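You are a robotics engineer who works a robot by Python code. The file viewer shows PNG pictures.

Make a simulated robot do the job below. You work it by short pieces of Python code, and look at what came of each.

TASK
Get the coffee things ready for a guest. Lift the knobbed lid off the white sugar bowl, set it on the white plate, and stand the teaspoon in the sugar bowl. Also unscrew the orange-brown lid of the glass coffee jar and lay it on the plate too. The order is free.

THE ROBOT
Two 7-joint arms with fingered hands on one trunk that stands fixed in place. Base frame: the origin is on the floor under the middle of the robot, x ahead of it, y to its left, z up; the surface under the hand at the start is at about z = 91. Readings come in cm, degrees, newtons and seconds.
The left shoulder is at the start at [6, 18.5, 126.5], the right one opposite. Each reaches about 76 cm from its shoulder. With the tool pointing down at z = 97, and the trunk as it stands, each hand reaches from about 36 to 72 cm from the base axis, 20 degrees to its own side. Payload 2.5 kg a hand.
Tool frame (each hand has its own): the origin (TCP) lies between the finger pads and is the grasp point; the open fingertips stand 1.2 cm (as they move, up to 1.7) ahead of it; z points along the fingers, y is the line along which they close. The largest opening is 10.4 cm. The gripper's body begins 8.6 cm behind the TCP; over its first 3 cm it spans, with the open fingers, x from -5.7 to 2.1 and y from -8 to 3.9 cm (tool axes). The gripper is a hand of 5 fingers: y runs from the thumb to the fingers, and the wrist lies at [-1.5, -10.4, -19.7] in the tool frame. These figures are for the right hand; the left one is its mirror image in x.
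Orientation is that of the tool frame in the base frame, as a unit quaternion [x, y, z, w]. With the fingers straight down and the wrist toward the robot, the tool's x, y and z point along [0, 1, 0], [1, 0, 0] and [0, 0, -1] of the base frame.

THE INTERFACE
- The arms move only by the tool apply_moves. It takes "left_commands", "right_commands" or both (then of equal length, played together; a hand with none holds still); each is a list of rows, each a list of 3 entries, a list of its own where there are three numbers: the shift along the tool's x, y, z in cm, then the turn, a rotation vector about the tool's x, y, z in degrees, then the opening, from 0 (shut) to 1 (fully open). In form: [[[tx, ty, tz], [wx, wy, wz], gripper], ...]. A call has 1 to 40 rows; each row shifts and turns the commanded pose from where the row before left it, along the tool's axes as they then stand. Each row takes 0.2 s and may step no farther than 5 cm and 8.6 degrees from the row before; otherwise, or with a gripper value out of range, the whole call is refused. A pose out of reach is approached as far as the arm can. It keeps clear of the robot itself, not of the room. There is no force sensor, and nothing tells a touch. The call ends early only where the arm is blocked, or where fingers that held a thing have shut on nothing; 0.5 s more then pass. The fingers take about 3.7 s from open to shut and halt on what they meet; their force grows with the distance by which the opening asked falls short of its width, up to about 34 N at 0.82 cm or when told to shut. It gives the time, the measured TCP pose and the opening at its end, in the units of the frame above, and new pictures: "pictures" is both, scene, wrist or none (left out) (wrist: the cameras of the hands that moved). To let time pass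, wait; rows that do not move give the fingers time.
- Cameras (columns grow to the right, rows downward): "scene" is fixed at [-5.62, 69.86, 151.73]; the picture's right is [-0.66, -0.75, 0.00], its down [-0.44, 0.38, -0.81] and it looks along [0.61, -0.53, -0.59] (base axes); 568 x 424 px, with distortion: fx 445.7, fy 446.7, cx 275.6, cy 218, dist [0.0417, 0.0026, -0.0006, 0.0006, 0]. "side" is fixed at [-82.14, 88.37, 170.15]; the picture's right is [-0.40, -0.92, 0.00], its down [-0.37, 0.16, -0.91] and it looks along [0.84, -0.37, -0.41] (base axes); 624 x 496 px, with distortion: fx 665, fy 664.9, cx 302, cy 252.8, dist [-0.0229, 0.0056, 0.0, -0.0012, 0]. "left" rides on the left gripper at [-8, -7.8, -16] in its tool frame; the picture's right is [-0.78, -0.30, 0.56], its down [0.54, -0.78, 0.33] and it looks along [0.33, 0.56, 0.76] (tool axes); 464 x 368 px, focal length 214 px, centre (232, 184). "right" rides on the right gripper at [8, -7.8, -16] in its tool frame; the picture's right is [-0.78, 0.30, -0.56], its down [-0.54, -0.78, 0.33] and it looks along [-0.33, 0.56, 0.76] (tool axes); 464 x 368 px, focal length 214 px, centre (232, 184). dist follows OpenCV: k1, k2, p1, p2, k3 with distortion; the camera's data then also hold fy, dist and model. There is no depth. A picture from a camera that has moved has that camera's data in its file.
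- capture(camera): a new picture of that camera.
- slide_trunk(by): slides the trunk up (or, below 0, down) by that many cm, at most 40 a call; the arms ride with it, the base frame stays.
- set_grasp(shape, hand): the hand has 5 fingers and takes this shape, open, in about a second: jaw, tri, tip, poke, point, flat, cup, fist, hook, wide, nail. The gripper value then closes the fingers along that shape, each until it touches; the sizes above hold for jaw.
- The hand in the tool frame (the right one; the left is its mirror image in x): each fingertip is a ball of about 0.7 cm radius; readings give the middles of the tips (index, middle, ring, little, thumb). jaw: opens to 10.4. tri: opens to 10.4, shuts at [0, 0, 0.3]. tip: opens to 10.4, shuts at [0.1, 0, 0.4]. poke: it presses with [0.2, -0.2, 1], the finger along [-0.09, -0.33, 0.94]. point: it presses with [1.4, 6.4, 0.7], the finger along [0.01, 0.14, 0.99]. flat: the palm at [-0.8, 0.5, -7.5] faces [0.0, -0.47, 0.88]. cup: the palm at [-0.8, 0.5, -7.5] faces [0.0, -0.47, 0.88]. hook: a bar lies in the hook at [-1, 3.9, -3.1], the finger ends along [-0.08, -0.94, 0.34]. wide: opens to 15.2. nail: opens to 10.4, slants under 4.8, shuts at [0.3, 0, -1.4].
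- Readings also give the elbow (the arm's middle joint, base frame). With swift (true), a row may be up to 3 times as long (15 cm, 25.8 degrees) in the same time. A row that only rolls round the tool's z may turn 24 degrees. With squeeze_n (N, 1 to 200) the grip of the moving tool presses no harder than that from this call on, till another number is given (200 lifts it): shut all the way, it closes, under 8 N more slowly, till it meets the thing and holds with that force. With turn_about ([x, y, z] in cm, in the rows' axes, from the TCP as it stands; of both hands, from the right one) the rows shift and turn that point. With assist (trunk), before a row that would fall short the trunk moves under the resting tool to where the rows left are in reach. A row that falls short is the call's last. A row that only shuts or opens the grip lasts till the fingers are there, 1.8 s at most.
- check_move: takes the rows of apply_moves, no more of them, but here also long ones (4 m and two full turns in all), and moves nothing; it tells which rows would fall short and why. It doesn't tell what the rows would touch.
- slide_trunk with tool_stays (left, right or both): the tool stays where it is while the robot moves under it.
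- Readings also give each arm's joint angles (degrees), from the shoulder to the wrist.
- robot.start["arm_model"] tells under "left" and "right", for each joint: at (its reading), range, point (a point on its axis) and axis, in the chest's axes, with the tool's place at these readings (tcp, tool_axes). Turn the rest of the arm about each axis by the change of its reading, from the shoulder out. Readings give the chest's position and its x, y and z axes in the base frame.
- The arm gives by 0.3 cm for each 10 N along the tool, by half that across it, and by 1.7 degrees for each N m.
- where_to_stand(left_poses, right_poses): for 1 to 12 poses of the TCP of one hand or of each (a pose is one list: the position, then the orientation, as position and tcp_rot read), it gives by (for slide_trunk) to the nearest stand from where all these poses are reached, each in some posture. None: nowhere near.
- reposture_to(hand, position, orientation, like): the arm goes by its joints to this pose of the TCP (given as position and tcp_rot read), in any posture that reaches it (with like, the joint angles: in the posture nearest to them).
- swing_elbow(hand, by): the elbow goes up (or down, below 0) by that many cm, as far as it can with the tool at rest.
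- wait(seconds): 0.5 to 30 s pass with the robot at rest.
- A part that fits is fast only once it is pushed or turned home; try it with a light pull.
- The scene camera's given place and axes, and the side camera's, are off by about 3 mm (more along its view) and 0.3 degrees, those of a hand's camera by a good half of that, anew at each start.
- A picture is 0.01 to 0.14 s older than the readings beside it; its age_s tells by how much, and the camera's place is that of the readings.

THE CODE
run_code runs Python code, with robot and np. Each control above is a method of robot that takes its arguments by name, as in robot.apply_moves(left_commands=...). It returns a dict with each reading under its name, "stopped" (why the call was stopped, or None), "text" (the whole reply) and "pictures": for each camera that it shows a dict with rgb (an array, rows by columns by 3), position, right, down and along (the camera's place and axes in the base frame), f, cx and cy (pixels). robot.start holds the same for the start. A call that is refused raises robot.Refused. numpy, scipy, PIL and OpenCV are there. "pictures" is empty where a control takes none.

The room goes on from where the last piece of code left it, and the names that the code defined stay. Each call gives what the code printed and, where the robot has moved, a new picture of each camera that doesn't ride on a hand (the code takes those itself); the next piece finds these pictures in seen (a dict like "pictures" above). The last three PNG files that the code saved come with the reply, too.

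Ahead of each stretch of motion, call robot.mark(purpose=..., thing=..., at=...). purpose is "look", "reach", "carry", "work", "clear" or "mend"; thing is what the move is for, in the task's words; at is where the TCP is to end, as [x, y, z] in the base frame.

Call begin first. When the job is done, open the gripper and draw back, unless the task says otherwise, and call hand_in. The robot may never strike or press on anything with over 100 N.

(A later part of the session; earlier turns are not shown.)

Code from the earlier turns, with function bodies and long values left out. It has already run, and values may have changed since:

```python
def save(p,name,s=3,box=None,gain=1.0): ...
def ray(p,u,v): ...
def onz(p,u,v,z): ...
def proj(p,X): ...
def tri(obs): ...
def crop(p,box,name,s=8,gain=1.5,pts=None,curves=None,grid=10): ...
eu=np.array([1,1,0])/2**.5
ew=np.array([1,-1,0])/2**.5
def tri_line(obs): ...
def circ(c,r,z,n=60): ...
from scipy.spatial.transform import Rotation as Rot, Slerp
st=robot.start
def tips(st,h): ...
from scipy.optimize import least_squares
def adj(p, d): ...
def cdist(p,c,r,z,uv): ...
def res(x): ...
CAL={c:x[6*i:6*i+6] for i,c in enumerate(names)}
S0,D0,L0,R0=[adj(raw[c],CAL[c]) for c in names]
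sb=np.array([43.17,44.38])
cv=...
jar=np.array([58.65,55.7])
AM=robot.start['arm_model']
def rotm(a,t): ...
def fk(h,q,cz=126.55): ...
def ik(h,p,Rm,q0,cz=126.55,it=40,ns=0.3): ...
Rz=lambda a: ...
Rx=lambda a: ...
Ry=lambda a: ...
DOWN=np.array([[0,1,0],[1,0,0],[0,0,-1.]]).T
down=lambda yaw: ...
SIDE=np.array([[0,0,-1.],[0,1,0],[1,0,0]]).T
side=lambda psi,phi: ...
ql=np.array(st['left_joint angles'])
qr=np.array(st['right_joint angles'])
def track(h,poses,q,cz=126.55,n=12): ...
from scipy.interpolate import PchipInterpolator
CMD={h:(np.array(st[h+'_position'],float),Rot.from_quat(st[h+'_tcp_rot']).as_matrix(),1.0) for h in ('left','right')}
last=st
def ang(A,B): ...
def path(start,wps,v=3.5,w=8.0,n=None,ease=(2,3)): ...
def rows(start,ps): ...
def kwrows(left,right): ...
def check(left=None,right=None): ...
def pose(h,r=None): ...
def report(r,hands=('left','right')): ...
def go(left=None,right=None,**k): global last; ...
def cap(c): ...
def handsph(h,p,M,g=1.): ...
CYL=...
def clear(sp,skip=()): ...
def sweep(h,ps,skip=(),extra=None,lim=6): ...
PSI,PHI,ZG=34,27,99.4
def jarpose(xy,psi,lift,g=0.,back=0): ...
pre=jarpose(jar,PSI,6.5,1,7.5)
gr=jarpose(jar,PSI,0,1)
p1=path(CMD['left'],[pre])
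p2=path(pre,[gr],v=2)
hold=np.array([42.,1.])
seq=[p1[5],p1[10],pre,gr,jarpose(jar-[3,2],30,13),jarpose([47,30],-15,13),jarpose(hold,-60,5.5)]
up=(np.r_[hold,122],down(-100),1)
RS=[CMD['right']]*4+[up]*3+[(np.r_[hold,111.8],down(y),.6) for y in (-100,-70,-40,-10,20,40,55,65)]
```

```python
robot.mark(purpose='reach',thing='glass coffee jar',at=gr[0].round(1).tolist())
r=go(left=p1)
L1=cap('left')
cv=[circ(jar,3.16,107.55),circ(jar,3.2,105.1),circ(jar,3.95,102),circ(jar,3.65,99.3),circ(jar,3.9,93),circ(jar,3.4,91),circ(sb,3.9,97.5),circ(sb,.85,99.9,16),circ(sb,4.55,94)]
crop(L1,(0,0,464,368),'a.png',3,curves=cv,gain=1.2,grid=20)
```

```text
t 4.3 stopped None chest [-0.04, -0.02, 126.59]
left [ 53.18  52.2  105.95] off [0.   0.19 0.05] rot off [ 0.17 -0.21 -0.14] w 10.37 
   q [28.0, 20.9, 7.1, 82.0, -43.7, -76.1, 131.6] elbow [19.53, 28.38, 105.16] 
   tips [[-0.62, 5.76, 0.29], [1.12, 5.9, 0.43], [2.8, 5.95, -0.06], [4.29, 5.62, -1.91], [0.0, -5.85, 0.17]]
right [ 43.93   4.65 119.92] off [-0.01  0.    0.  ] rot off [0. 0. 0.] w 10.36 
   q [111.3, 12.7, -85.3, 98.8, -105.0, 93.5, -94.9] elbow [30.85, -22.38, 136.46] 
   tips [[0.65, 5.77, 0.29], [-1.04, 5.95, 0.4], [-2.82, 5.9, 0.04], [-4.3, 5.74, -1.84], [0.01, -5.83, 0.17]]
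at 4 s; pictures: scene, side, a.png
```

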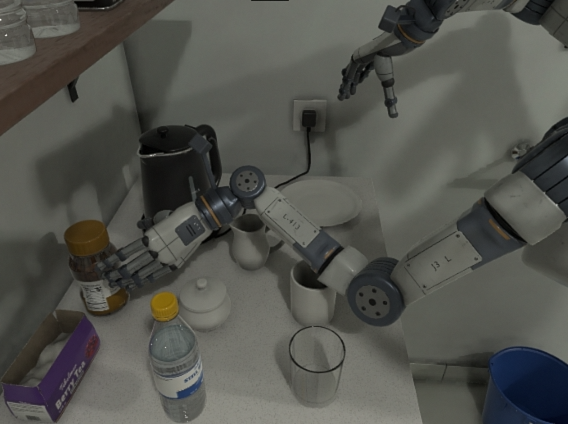

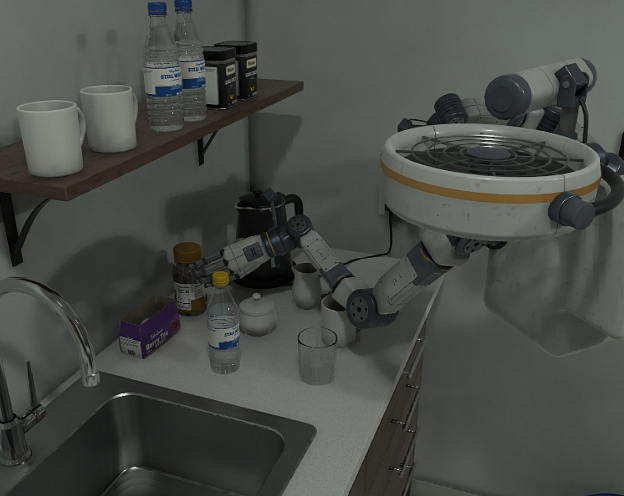

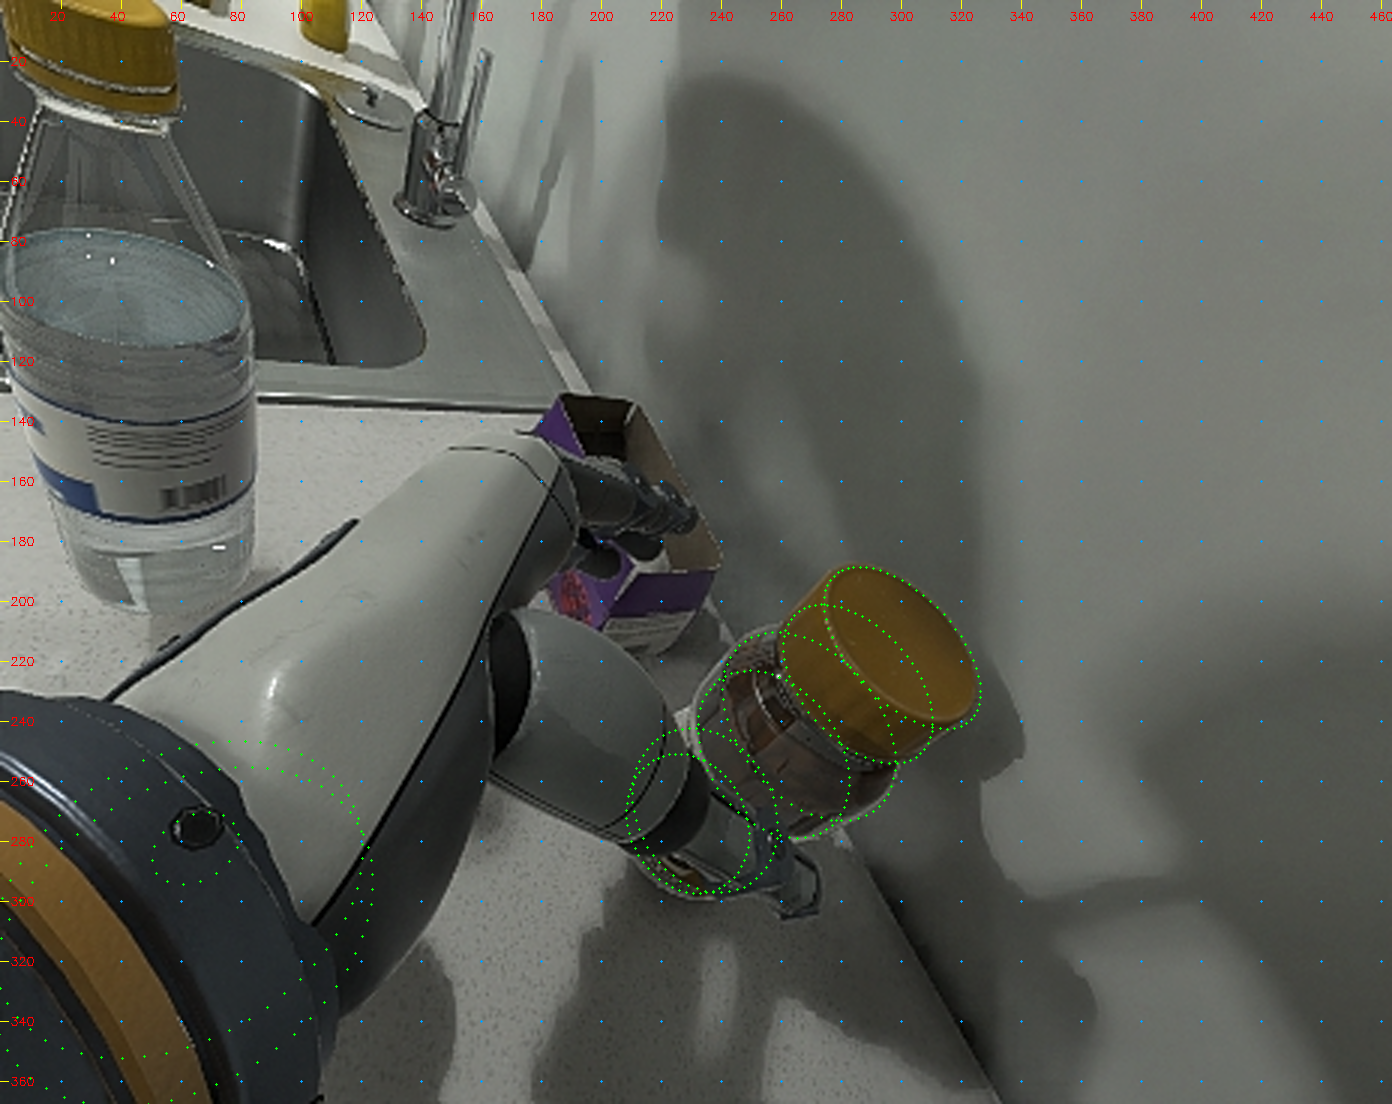

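```python
def armclear(h,ps,cz=126.55,sw=range(-20,91,10)):
    sg=1 if h=='left' else -1;sh=np.array([6,18.5*sg,cz]);best={}
    for i,(p,M,g) in enumerate(ps):
        wr=p+M@[1.5*sg,-10.4,-19.7];d=np.linalg.norm(wr-sh);n=(wr-sh)/d
        a=(27.07**2-26.08**2+d*d)/2/d;rr=np.sqrt(max(0,27.07**2-a*a))
        e1=np.array([0,0,-1.])+n*n[2];e1/=np.linalg.norm(e1);e2=np.cross(n,e1)*sg
        for s in sw:
            el=sh+a*n+rr*(e1*np.cos(np.radians(s))+e2*np.sin(np.radians(s)))
            sp=np.array([np.r_[el+(wr-el)*t,4.5 if t==0 else 4] for t in np.linspace(0,1,10)])
            for k,v in clear(sp).items():
                if k not in best or v<best[k][0]: best[k]=(round(float(v),1),i,s)
    print('arm',{k:v for k,v in best.items() if v[0]<7})
armclear('left',[pre]+p2)
S1=cap('scene');D1=cap('side')
t,M,pts,ax=fk('left',r['left_joint angles']);print(t,pts)
crop(S1,(200,150,460,410),'a.png',5,pts=pts[3:],curves=[circ((32.05,29.23),3.88,100.56),circ((21.36,39.42),3.86,100.2)])
crop(D1,(220,190,450,390),'b.png',5,pts=pts[3:])
```

```text
arm {'sugar': (6.2, 8, -20), 'knob': (6.4, 8, 60), 'jug': (3.0, 8, -20), 'mug': (2.6, 2, 0), 'mughandle': (3.6, 1, -10), 'glass': (3.1, 0, 30)}
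[ 53.12  52.19 105.98] [[  6.    12.62 126.55]
 [  6.    18.5  126.55]
 [  9.55  21.39 119.87]
 [ 19.56  28.37 105.29]
 [ 27.74  30.4  106.72]
 [ 43.8   33.31 113.53]
 [ 45.2   38.25 111.55]]
at 4 s; pictures: a.png, b.png
```

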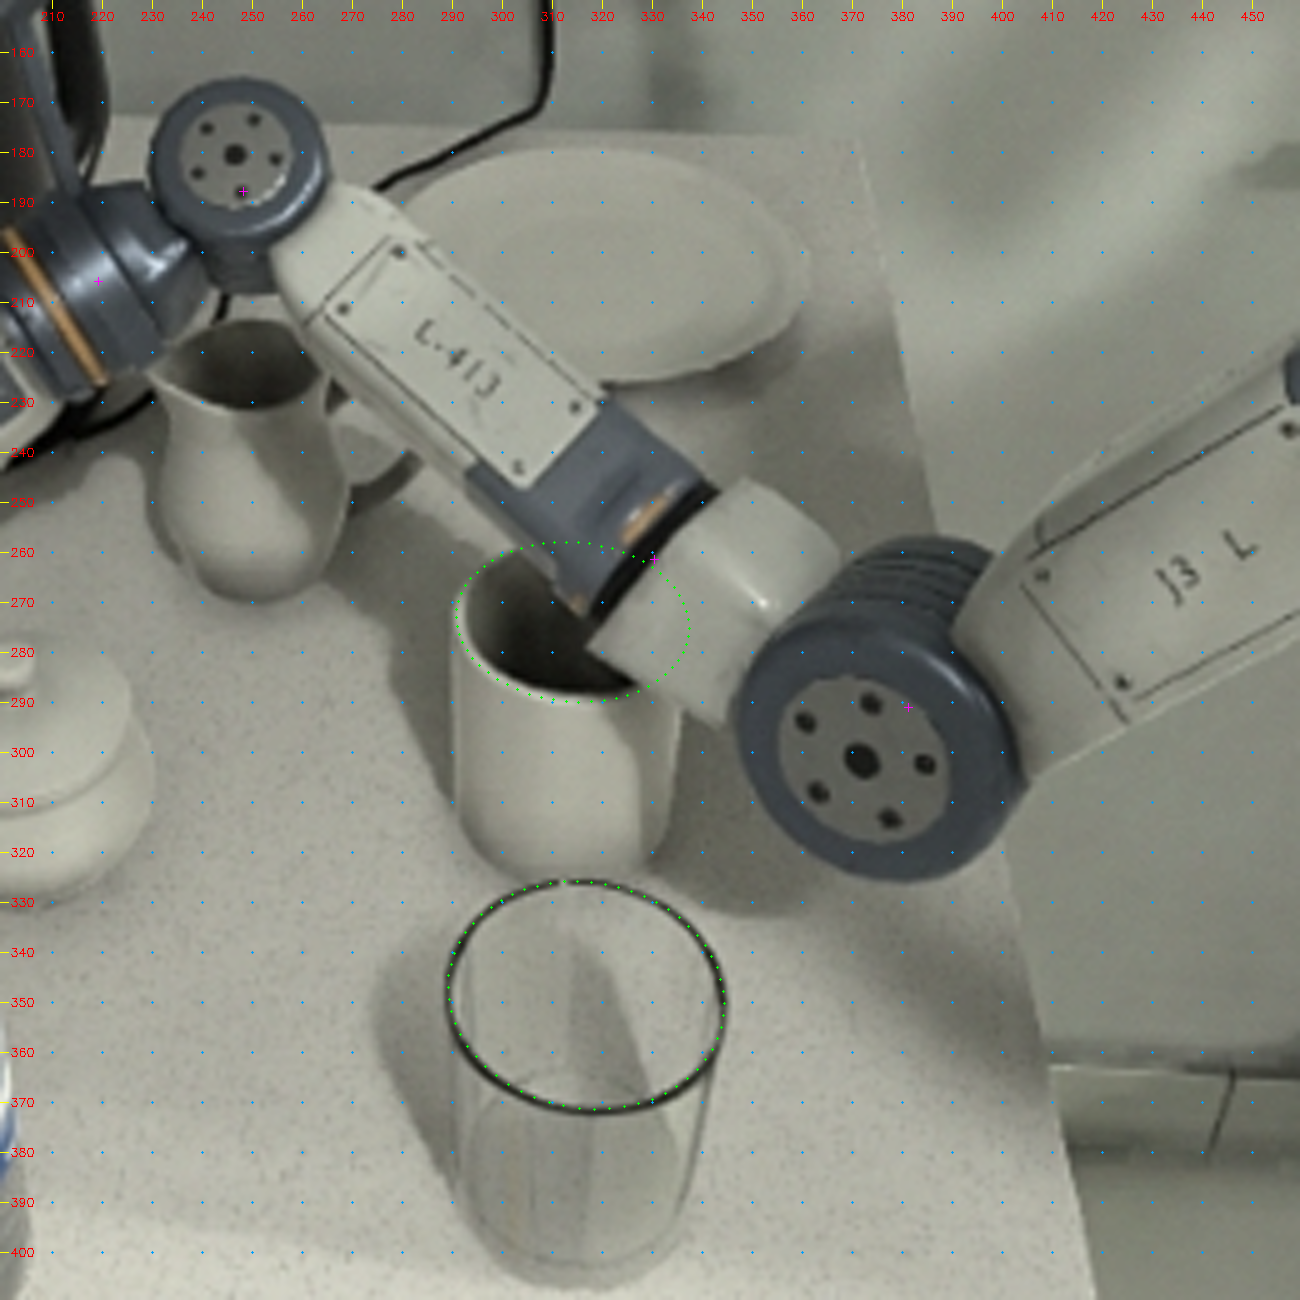

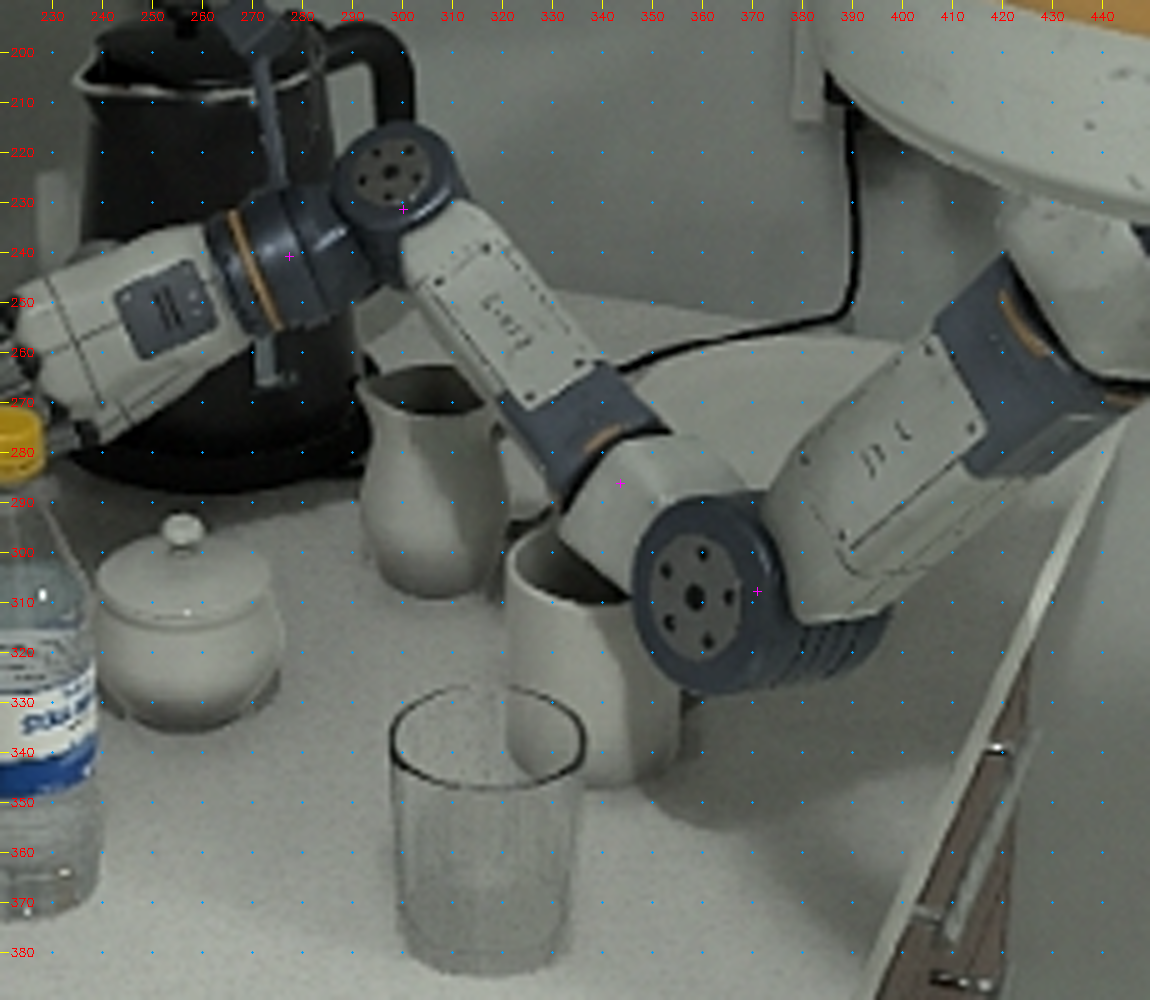

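```python
gr=jarpose(jar+[0,-.1],PSI,0,1)
p2=path(CMD['left'],[gr],v=2)
shut=(gr[0],gr[1],0.)
r=go(left=p2+[shut,shut])
L2=cap('left');S2=cap('scene')
crop(L2,(0,0,464,368),'a.png',3,curves=cv[:6],gain=1.2,grid=20)
crop(S2,(30,190,250,350),'b.png',6,curves=cv[:2],pts=tips(r,'left'))
print(tips(r,'left'), np.linalg.norm(tips(r,'left')[:,:2]-jar,axis=1))
```

```text
t 8.3 stopped None chest [-0.02, -0.02, 126.58]
left [59.42 56.18 99.18] off [ 0.02  0.08 -0.22] rot off [ 0.25  0.08 -0.17] w 6.01 
   q [47.0, 22.1, 1.0, 35.9, -53.6, -56.4, 154.0] elbow [25.71, 28.6, 110.94] 
   tips [[-0.49, 4.4, 0.46], [1.16, 4.17, 0.51], [2.83, 4.04, -0.02], [4.19, 3.93, -1.24], [0.02, -3.93, 0.4]]
right [ 43.95   4.66 119.91] off [ 0.01  0.01 -0.01] rot off [0. 0. 0.] w 10.36 
   q [111.3, 12.7, -85.3, 98.8, -105.0, 93.5, -94.9] elbow [30.85, -22.38, 136.46] 
   tips [[0.65, 5.77, 0.29], [-1.04, 5.95, 0.4], [-2.82, 5.9, 0.04], [-4.3, 5.74, -1.84], [0.01, -5.83, 0.17]]
[[57.5  60.19 99.43]
 [57.04 59.61 97.93]
 [56.09 58.82 96.68]
 [54.73 57.78 96.02]
 [61.9  53.11 98.96]] [4.63 4.23 4.04 4.44 4.15]
at 8 s; pictures: scene, side, a.png, b.png
```

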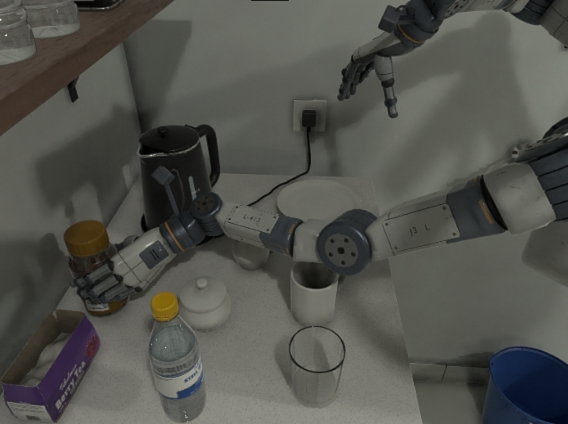

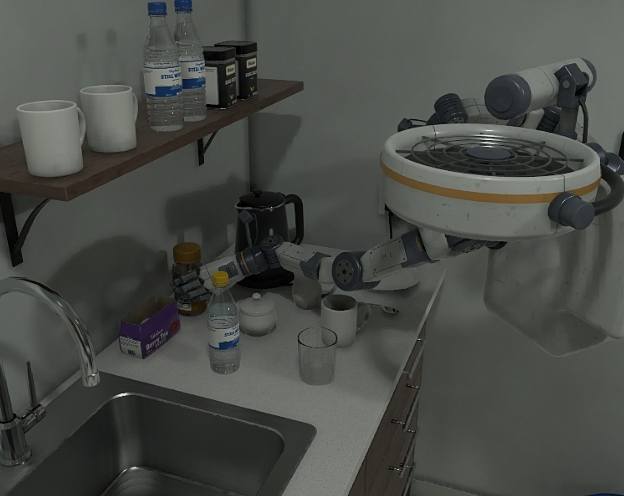

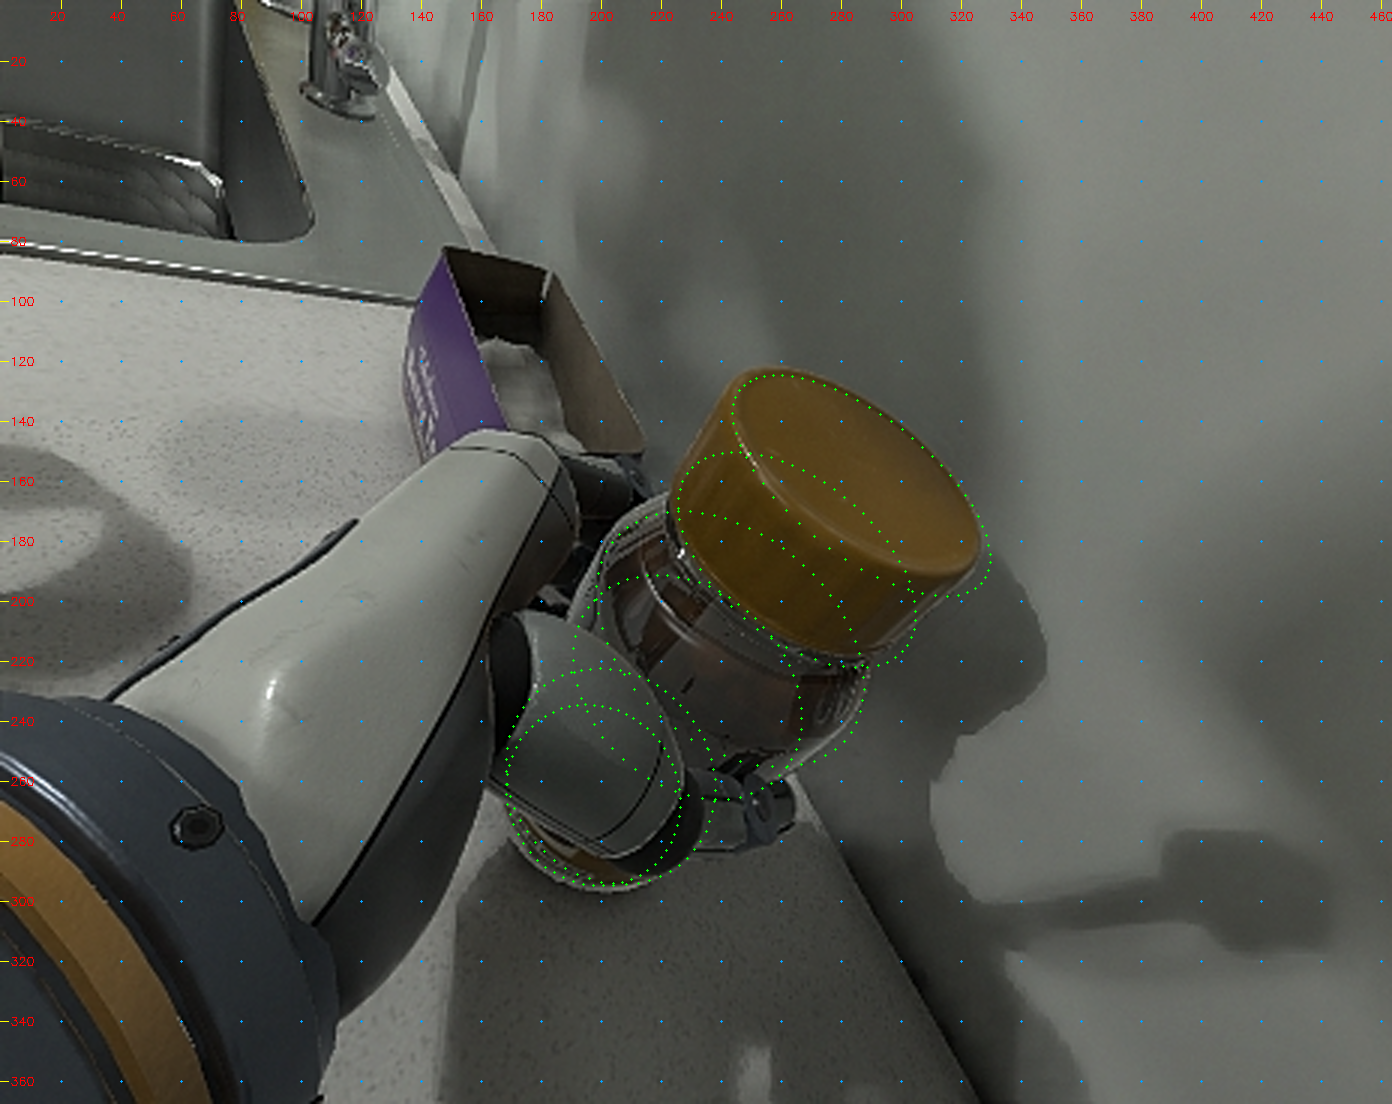

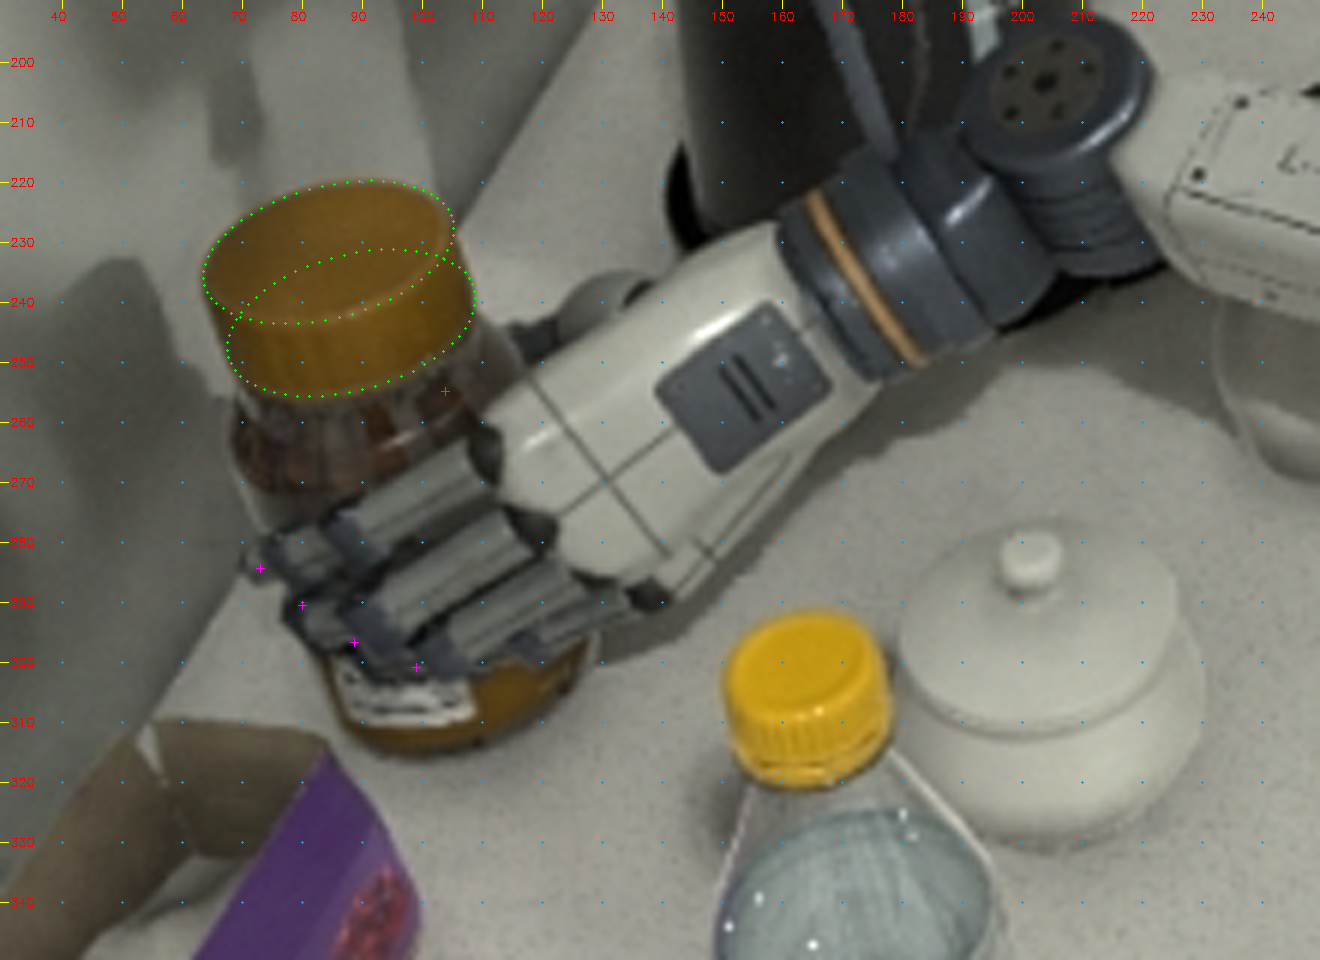

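```python
GRASP_L=pose('left')
JS=np.array([np.r_[GRASP_L[1].T@(np.r_[jar+3*Rz(a)[:2,0],z]-GRASP_L[0]),1] for a in range(0,360,30) for z in (92,99,106.6)])
lift=jarpose(jar-[3,2.5],28,12.5)
p3=path(CMD['left'],[jarpose(jar-[.2,.2],PSI,4),lift],v=2.5,ease=(2,2));sweep('left',p3,extra=JS);armclear('left',p3)
H=jarpose(hold,-60,5.5)
p4=path(lift,[jarpose([48,33],-12,13.5),jarpose([44,15],-42,11),H],v=3.5,w=6);sweep('left',p4,extra=JS);armclear('left',p4)
robot.mark(purpose='carry',thing='glass coffee jar',at=H[0].round(1).tolist())
r=go(left=p3)
L3=cap('left')
crop(L3,(0,0,464,368),'a.png',3,gain=1.2,grid=20)
q4=path(CMD['right'],[(np.r_[hold,121.5],down(-85),.9)],n=len(p4))
check(p4,q4)
```

```text
7 rows {'sugar': (3.6, 0), 'knob': (5.2, 0), 'jug': (3.4, 0), 'wall': (2.8, 0), 'counter': (1.2, 0), 'tea': (5.2, 1)}
arm {'jug': (3.7, 0, -20), 'mug': (4.1, 6, 0), 'mughandle': (4.8, 6, -10), 'glass': (5.0, 6, 20)}
19 rows {'knob': (5.5, 4), 'jug': (2.5, 10), 'jughandle': (2.6, 11), 'plate': (3.5, 18), 'counter': (5.7, 18)}
arm {'mug': (4.0, 0, 0), 'mughandle': (4.0, 1, -10), 'glass': (2.9, 3, 30), 'counter': (5.5, 7, 10)}
t 10.3 stopped None chest [0.01, 0.03, 126.53]
left [ 56.32  53.7  112.02] off [-0.12  0.08  0.12] rot off [-0.02  0.14  0.1 ] w 5.91 
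   q [37.4, 24.5, 7.8, 79.2, -36.2, -73.7, 120.6] elbow [22.37, 29.88, 108.49] 
   tips [[-0.49, 4.4, 0.46], [1.02, 4.14, 0.41], [2.85, 4.2, 0.08], [4.19, 3.93, -1.24], [0.09, -3.8, 0.32]]
right [ 43.98   4.7  119.9 ] off [ 0.04  0.05 -0.02] rot off [0. 0. 0.] w 10.36 
   q [111.4, 12.7, -85.2, 98.8, -104.9, 93.5, -95.0] elbow [30.62, -22.39, 136.14] 
   tips [[0.65, 5.77, 0.29], [-1.04, 5.95, 0.4], [-2.82, 5.9, 0.04], [-4.3, 5.74, -1.84], [0.01, -5.83, 0.17]]
left hand would fall short: row 13 (row 13: joint 4 at its end (1 is at the shoulder); short by 2.3 cm and 3.0 degrees; another posture of the arm reaches the last pose; with assist the robot looks for a place from which the rows are in reach)
left fingertips at the last pose, as now bent (base frame): [[46.5, 2.0, 105.2], [46.0, 2.5, 103.7], [45.4, 3.5, 102.4], [44.3, 4.8, 101.7], [39.2, -1.8, 104.7]]
right fingertips at the last pose, as now bent (base frame): [[43.2, -4.7, 121.3], [41.5, -4.9, 121.1], [39.8, -5.1, 121.5], [38.3, -5.0, 123.4], [41.6, 6.9, 121.4]]
at 10 s; pictures: scene, side, a.png
```

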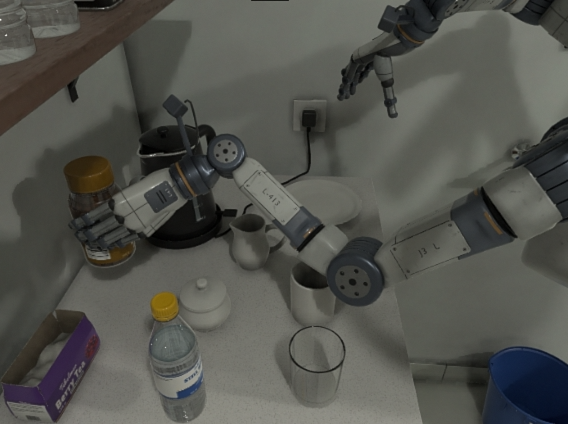

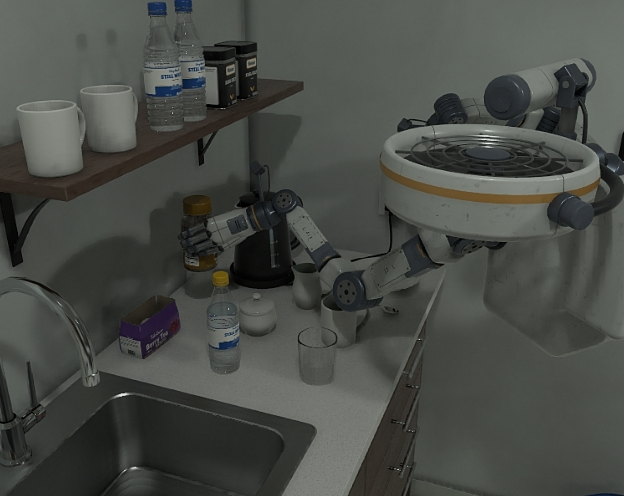

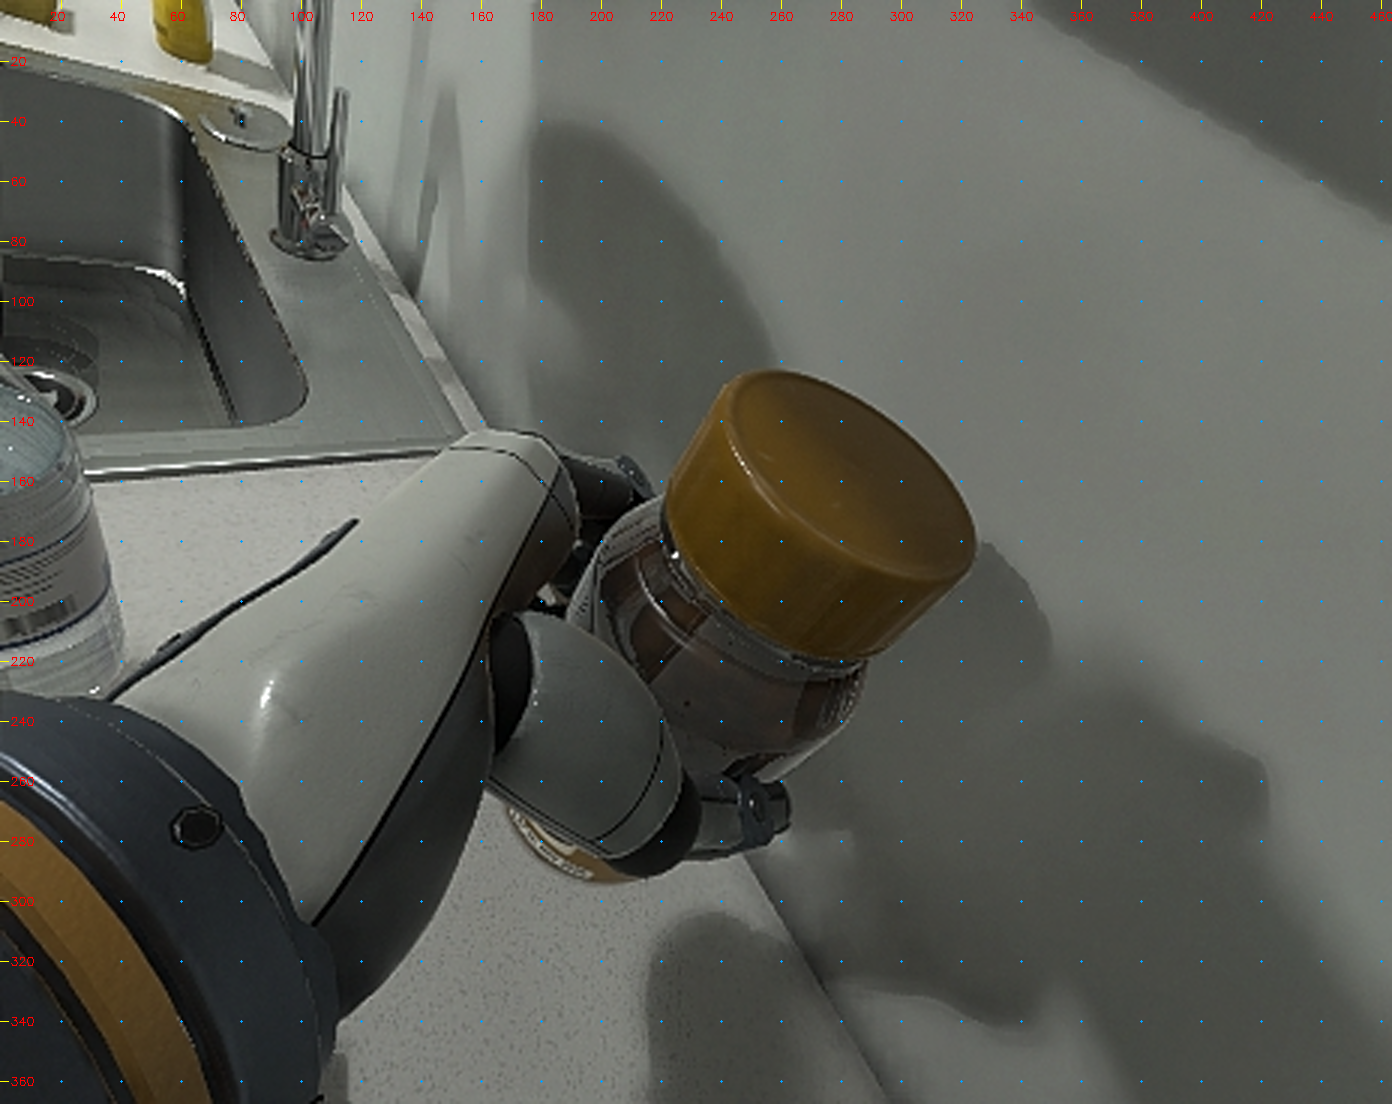

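```python
hold=np.array([42.,0.5])
H=jarpose(hold,-70,5.5)
p4=path(lift,[jarpose([52,35],-18,13.5),jarpose([47.5,16],-52,11.5),H],v=3.5,w=6.5);sweep('left',p4,extra=JS);armclear('left',p4)
print([round(np.linalg.norm(p+M@[1.5,-10.4,-19.7]-[6,18.5,126.5]),1) for p,M,g in p4])
q4=path(CMD['right'],[(np.r_[hold+[0,-3],122],down(-60),.95),(np.r_[hold,118.5],down(-95),.9)],n=len(p4))
def hh(a,b):
    o=[]
    for l,r_ in zip(a,b):
        A=np.r_[handsph('left',l[0],l[1],.6),np.c_[l[0]+JS[:,:3]@l[1].T,JS[:,3]]];B=handsph('right',*r_)
        o.append(round(float((np.linalg.norm(A[:,None,:3]-B[None,:,:3],axis=2)-A[:,None,3]-B[None,:,3]).min()),1))
    print(o)
hh(p4,q4)
check(p4,q4+[(np.r_[hold,112],down(y),.6) for y in (-100,-105,-110,-115,-70,-40,-10,20,40,50,55,60,65,70,75)])
```

```text
21 rows {'jug': (2.4, 11), 'jughandle': (2.9, 12), 'kettle': (4.9, 7), 'plate': (3.5, 20), 'counter': (5.7, 20)}
arm {'mug': (4.0, 0, 0), 'mughandle': (4.0, 2, -10), 'glass': (2.9, 3, 20), 'counter': (5.5, 12, 10)}
[np.float64(42.5), np.float64(40.7), np.float64(38.5), np.float64(36.5), np.float64(34.7), np.float64(32.9), np.float64(31.3), np.float64(29.9), np.float64(28.6), np.float64(27.4), np.float64(26.5), np.float64(25.8), np.float64(25.2), np.float64(24.6), np.float64(24.2), np.float64(24.0), np.float64(24.0), np.float64(24.3), np.float64(24.6), np.float64(25.0), np.float64(25.2)]
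[22.9, 22.2, 21.5, 21.1, 21.0, 20.1, 18.9, 17.8, 16.8, 16.1, 15.6, 15.3, 14.7, 12.1, 8.6, 5.4, 3.1, 3.0, 3.6, 4.2, 4.5]
right hand would fall short: row 35, 36 (row 35: joint 7 at its end (1 is at the shoulder); short by 0.1 cm and 6.0 degrees; another posture of the arm reaches the last pose; with assist the robot looks for a place from which the rows are in reach)
left fingertips at the last pose, as now bent (base frame): [[46.6, 0.7, 105.2], [46.2, 1.3, 103.7], [45.8, 2.4, 102.4], [44.9, 3.9, 101.7], [38.7, -1.8, 104.7]]
right fingertips at the last pose, as now bent (base frame): [[43.0, 6.3, 111.8], [44.7, 6.0, 111.7], [46.3, 5.6, 112.1], [47.7, 5.0, 114.0], [40.6, -5.1, 111.8]]
at 10 s; pictures: scene, side
```

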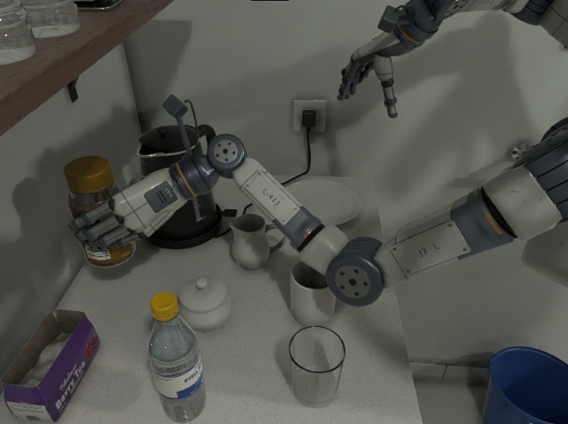

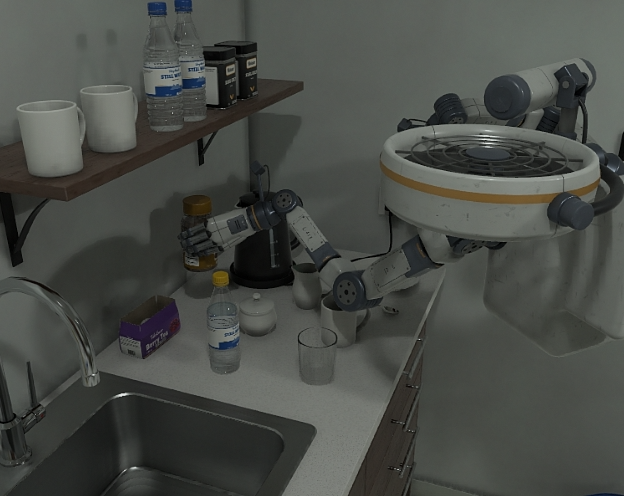

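```python
robot.mark(purpose='carry',thing='glass coffee jar',at=H[0].round(1).tolist())
last=robot.set_grasp(shape='tri',hand='right')
q4=path(CMD['right'],[(np.r_[hold+[0,-3],122.5],down(-65),1),(np.r_[hold,118.5],down(-97),1)],n=len(p4))
r=go(p4,q4)
L4=cap('left');R4=cap('right');S4=cap('scene');D4=cap('side')
cv=[circ(hold,3.16,107.55+5.7),circ(hold,3.2,105.1+5.7),circ(hold,3.95,102+5.7),circ(hold,3.9,93+5.7)]
crop(L4,(100,40,420,330),'a.png',4,curves=cv,gain=1.2)
crop(R4,(100,100,360,350),'b.png',4,curves=cv,gain=1.5)
crop(S4,(290,60,460,240),'c.png',6,curves=cv)
```

```text
t 16.0 stopped None chest [-0.0, -0.02, 126.59]
left [ 42.32  -0.41 104.78] off [ 0.01 -0.06 -0.12] rot off [-0.07 -0.22  0.08] w 5.86 
   q [-2.0, 17.8, -23.7, 131.9, 12.0, -52.7, 78.6] elbow [7.05, 26.14, 100.54] 
   tips [[-0.63, 4.33, 0.35], [1.18, 4.24, 0.41], [2.81, 4.02, 0.03], [4.19, 3.93, -1.24], [0.02, -3.93, 0.31]]
right [ 42.21   0.52 118.6 ] off [0.21 0.02 0.1 ] rot off [0.12 0.11 0.23] w 10.21 
   q [125.1, -12.9, -117.9, 59.6, -57.2, 115.5, -25.7] elbow [28.18, -10.78, 140.62] 
   tips [[0.85, 5.86, 0.33], [-0.91, 5.9, 0.46], [-2.52, -0.74, -5.59], [-3.54, -0.9, -6.11], [-0.01, -5.98, 0.17]]
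at 16 s; pictures: scene, side, a.png, b.png, c.png
```

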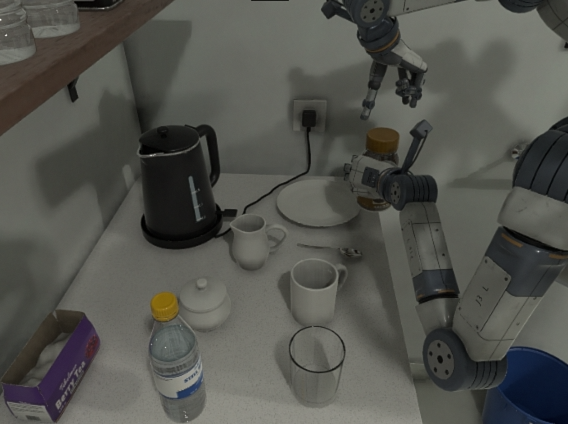

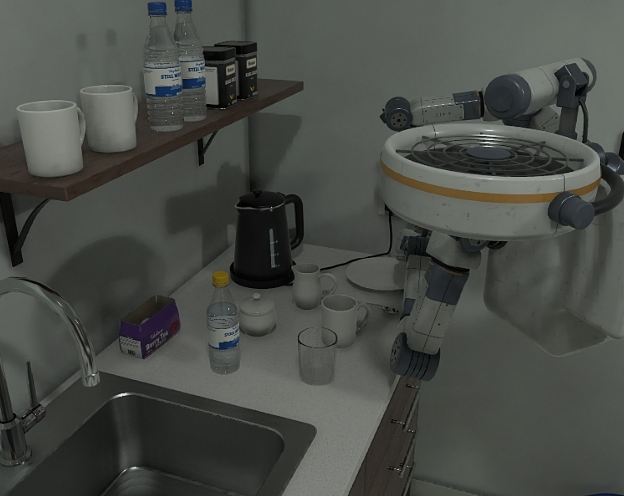

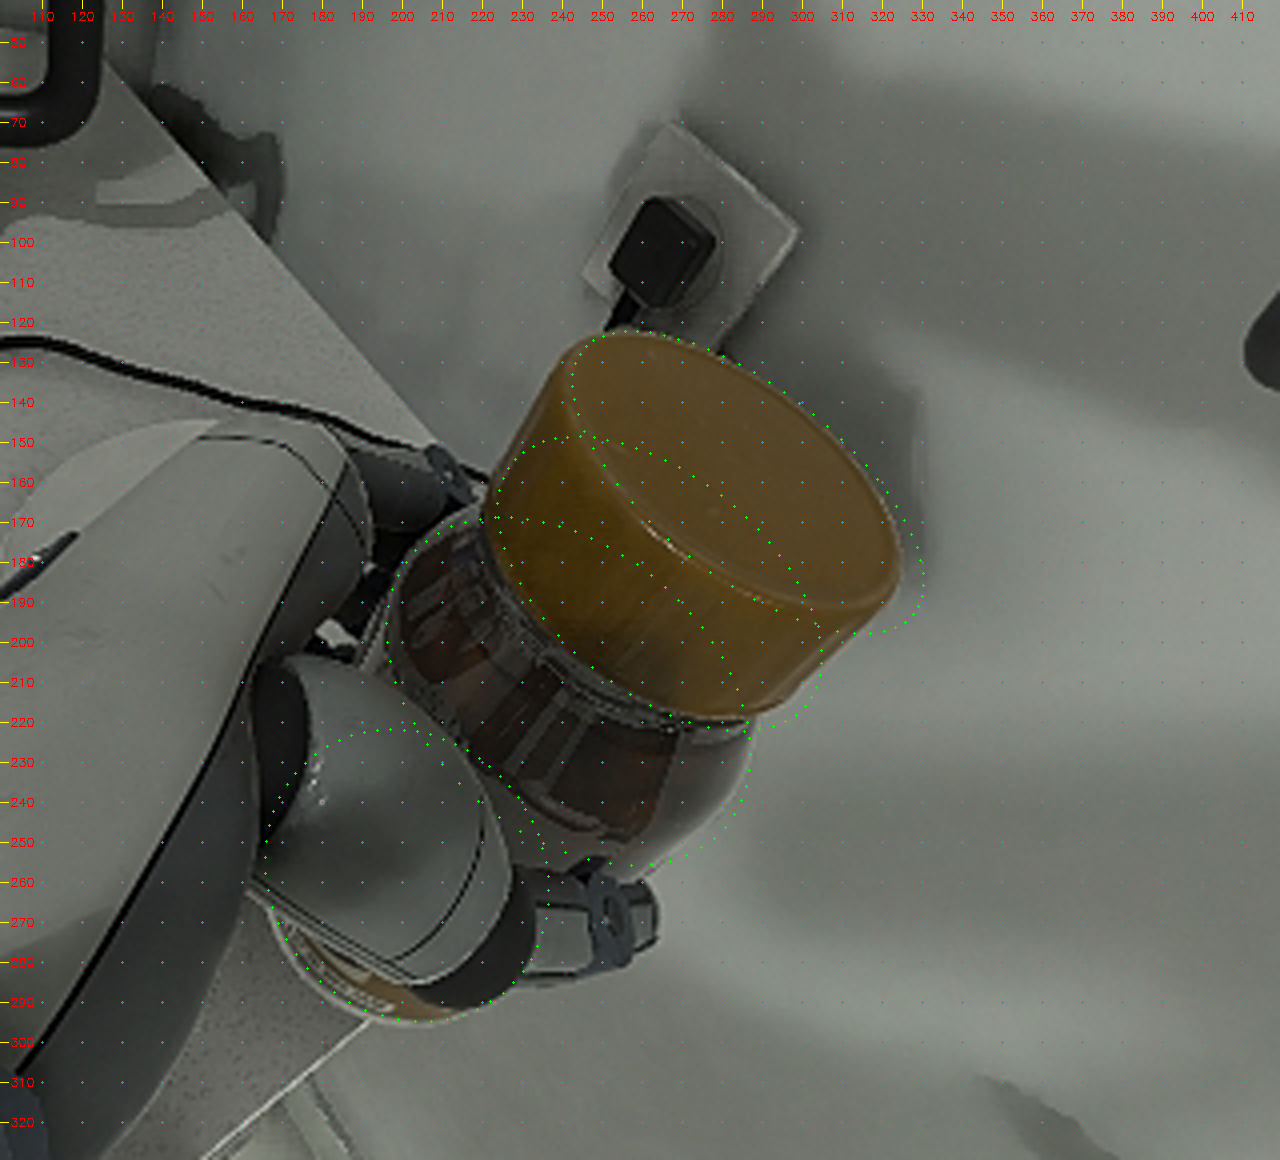

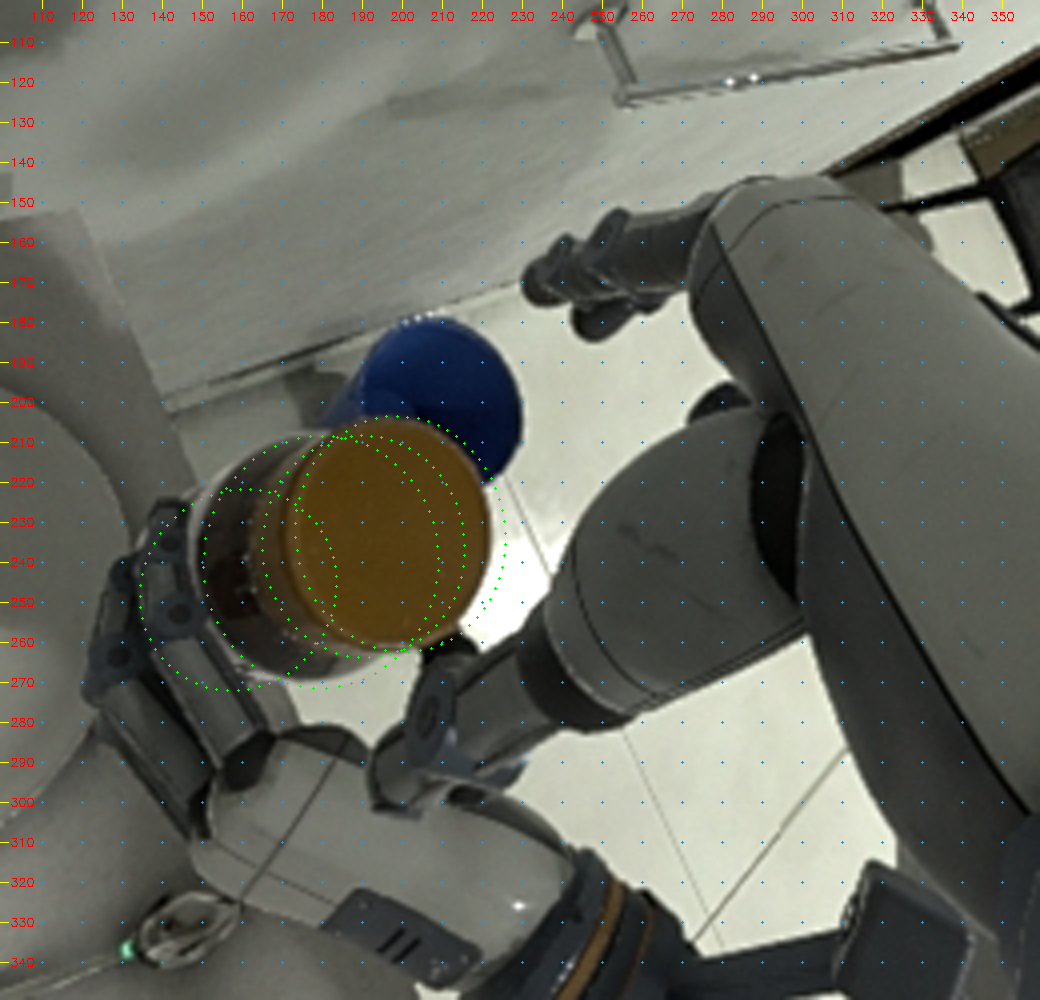

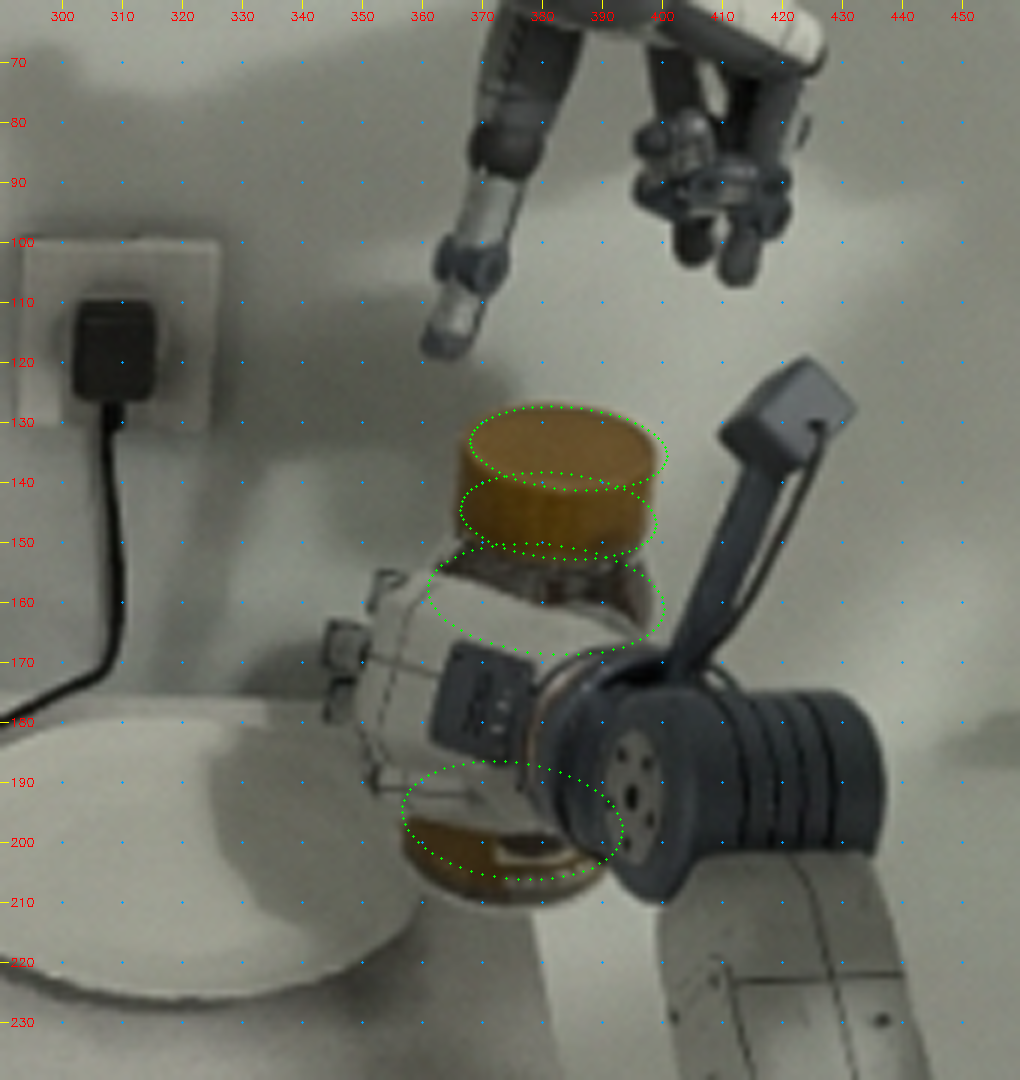

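```python
def fitc(obs,x0):
    s=least_squares(lambda x:np.concatenate([cdist(p,x[:2],x[2],x[3],uv)*np.linalg.norm(p['position']-[x0[0],x0[1],x0[3]])/p['f'] for p,uv in obs]),x0)
    print(s.x.round(2),s.fun.round(2));return s.x
lid=fitc([(L4,[(239.8,136),(256,121.7),(285,130.5),(310,151),(325.3,180),(309,191),(265,173.5),(247,153.5)]),
(R4,[(170.5,234),(196,203.8),(222,231),(196,262),(178,212),(215,253)]),
(S4,[(366.3,132),(381,126.7),(399.2,136),(385,141.2)])],[42,.5,3.15,113.2])
ax_=lid[:2];
cv=[circ(ax_,lid[2],lid[3]),circ(ax_,3.17,lid[3]-2.45),circ(ax_,3.95,lid[3]-5.55),circ(ax_,3.9,lid[3]-14.55),circ(ax_,3.4,lid[3]-16.5)]
crop(L4,(100,90,380,330),'a.png',4,curves=cv,gain=1.2)
crop(S4,(330,110,440,230),'c.png',8,curves=cv)
def capose(y,dz=0,g=0): return (np.r_[ax_,lid[3]-1.0+dz]+down(y)@[.12,0,0],down(y),g)
ps=[capose(y) for y in range(-115,66,10)]
hh([H]*len(ps),[(a,b,.6) for a,b,c in ps])
check(right=ps+ps[::-1])
```

```text
[ 42.35   0.61   3.12 113.15] [-0.06  0.06 -0.02  0.    0.02  0.13 -0.1  -0.08  0.06 -0.    0.05  0.03  0.06  0.09 -0.07 -0.17 -0.13  0.01]
[-0.9, -0.7, -0.8, -0.8, -0.8, -0.9, -0.7, -0.9, -1.0, -0.7, -1.0, -1.1, -0.8, -1.1, -1.0, -0.9, -1.1, -0.9, -0.9]
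every row is in reach
right fingertips at the last pose, as now bent (base frame): [[41.0, -5.0, 111.9], [39.3, -4.3, 111.8], [40.6, 2.3, 117.7], [39.7, 3.0, 118.3], [45.1, 6.1, 112.1]]
at 16 s; pictures: scene, side, a.png, c.png
```

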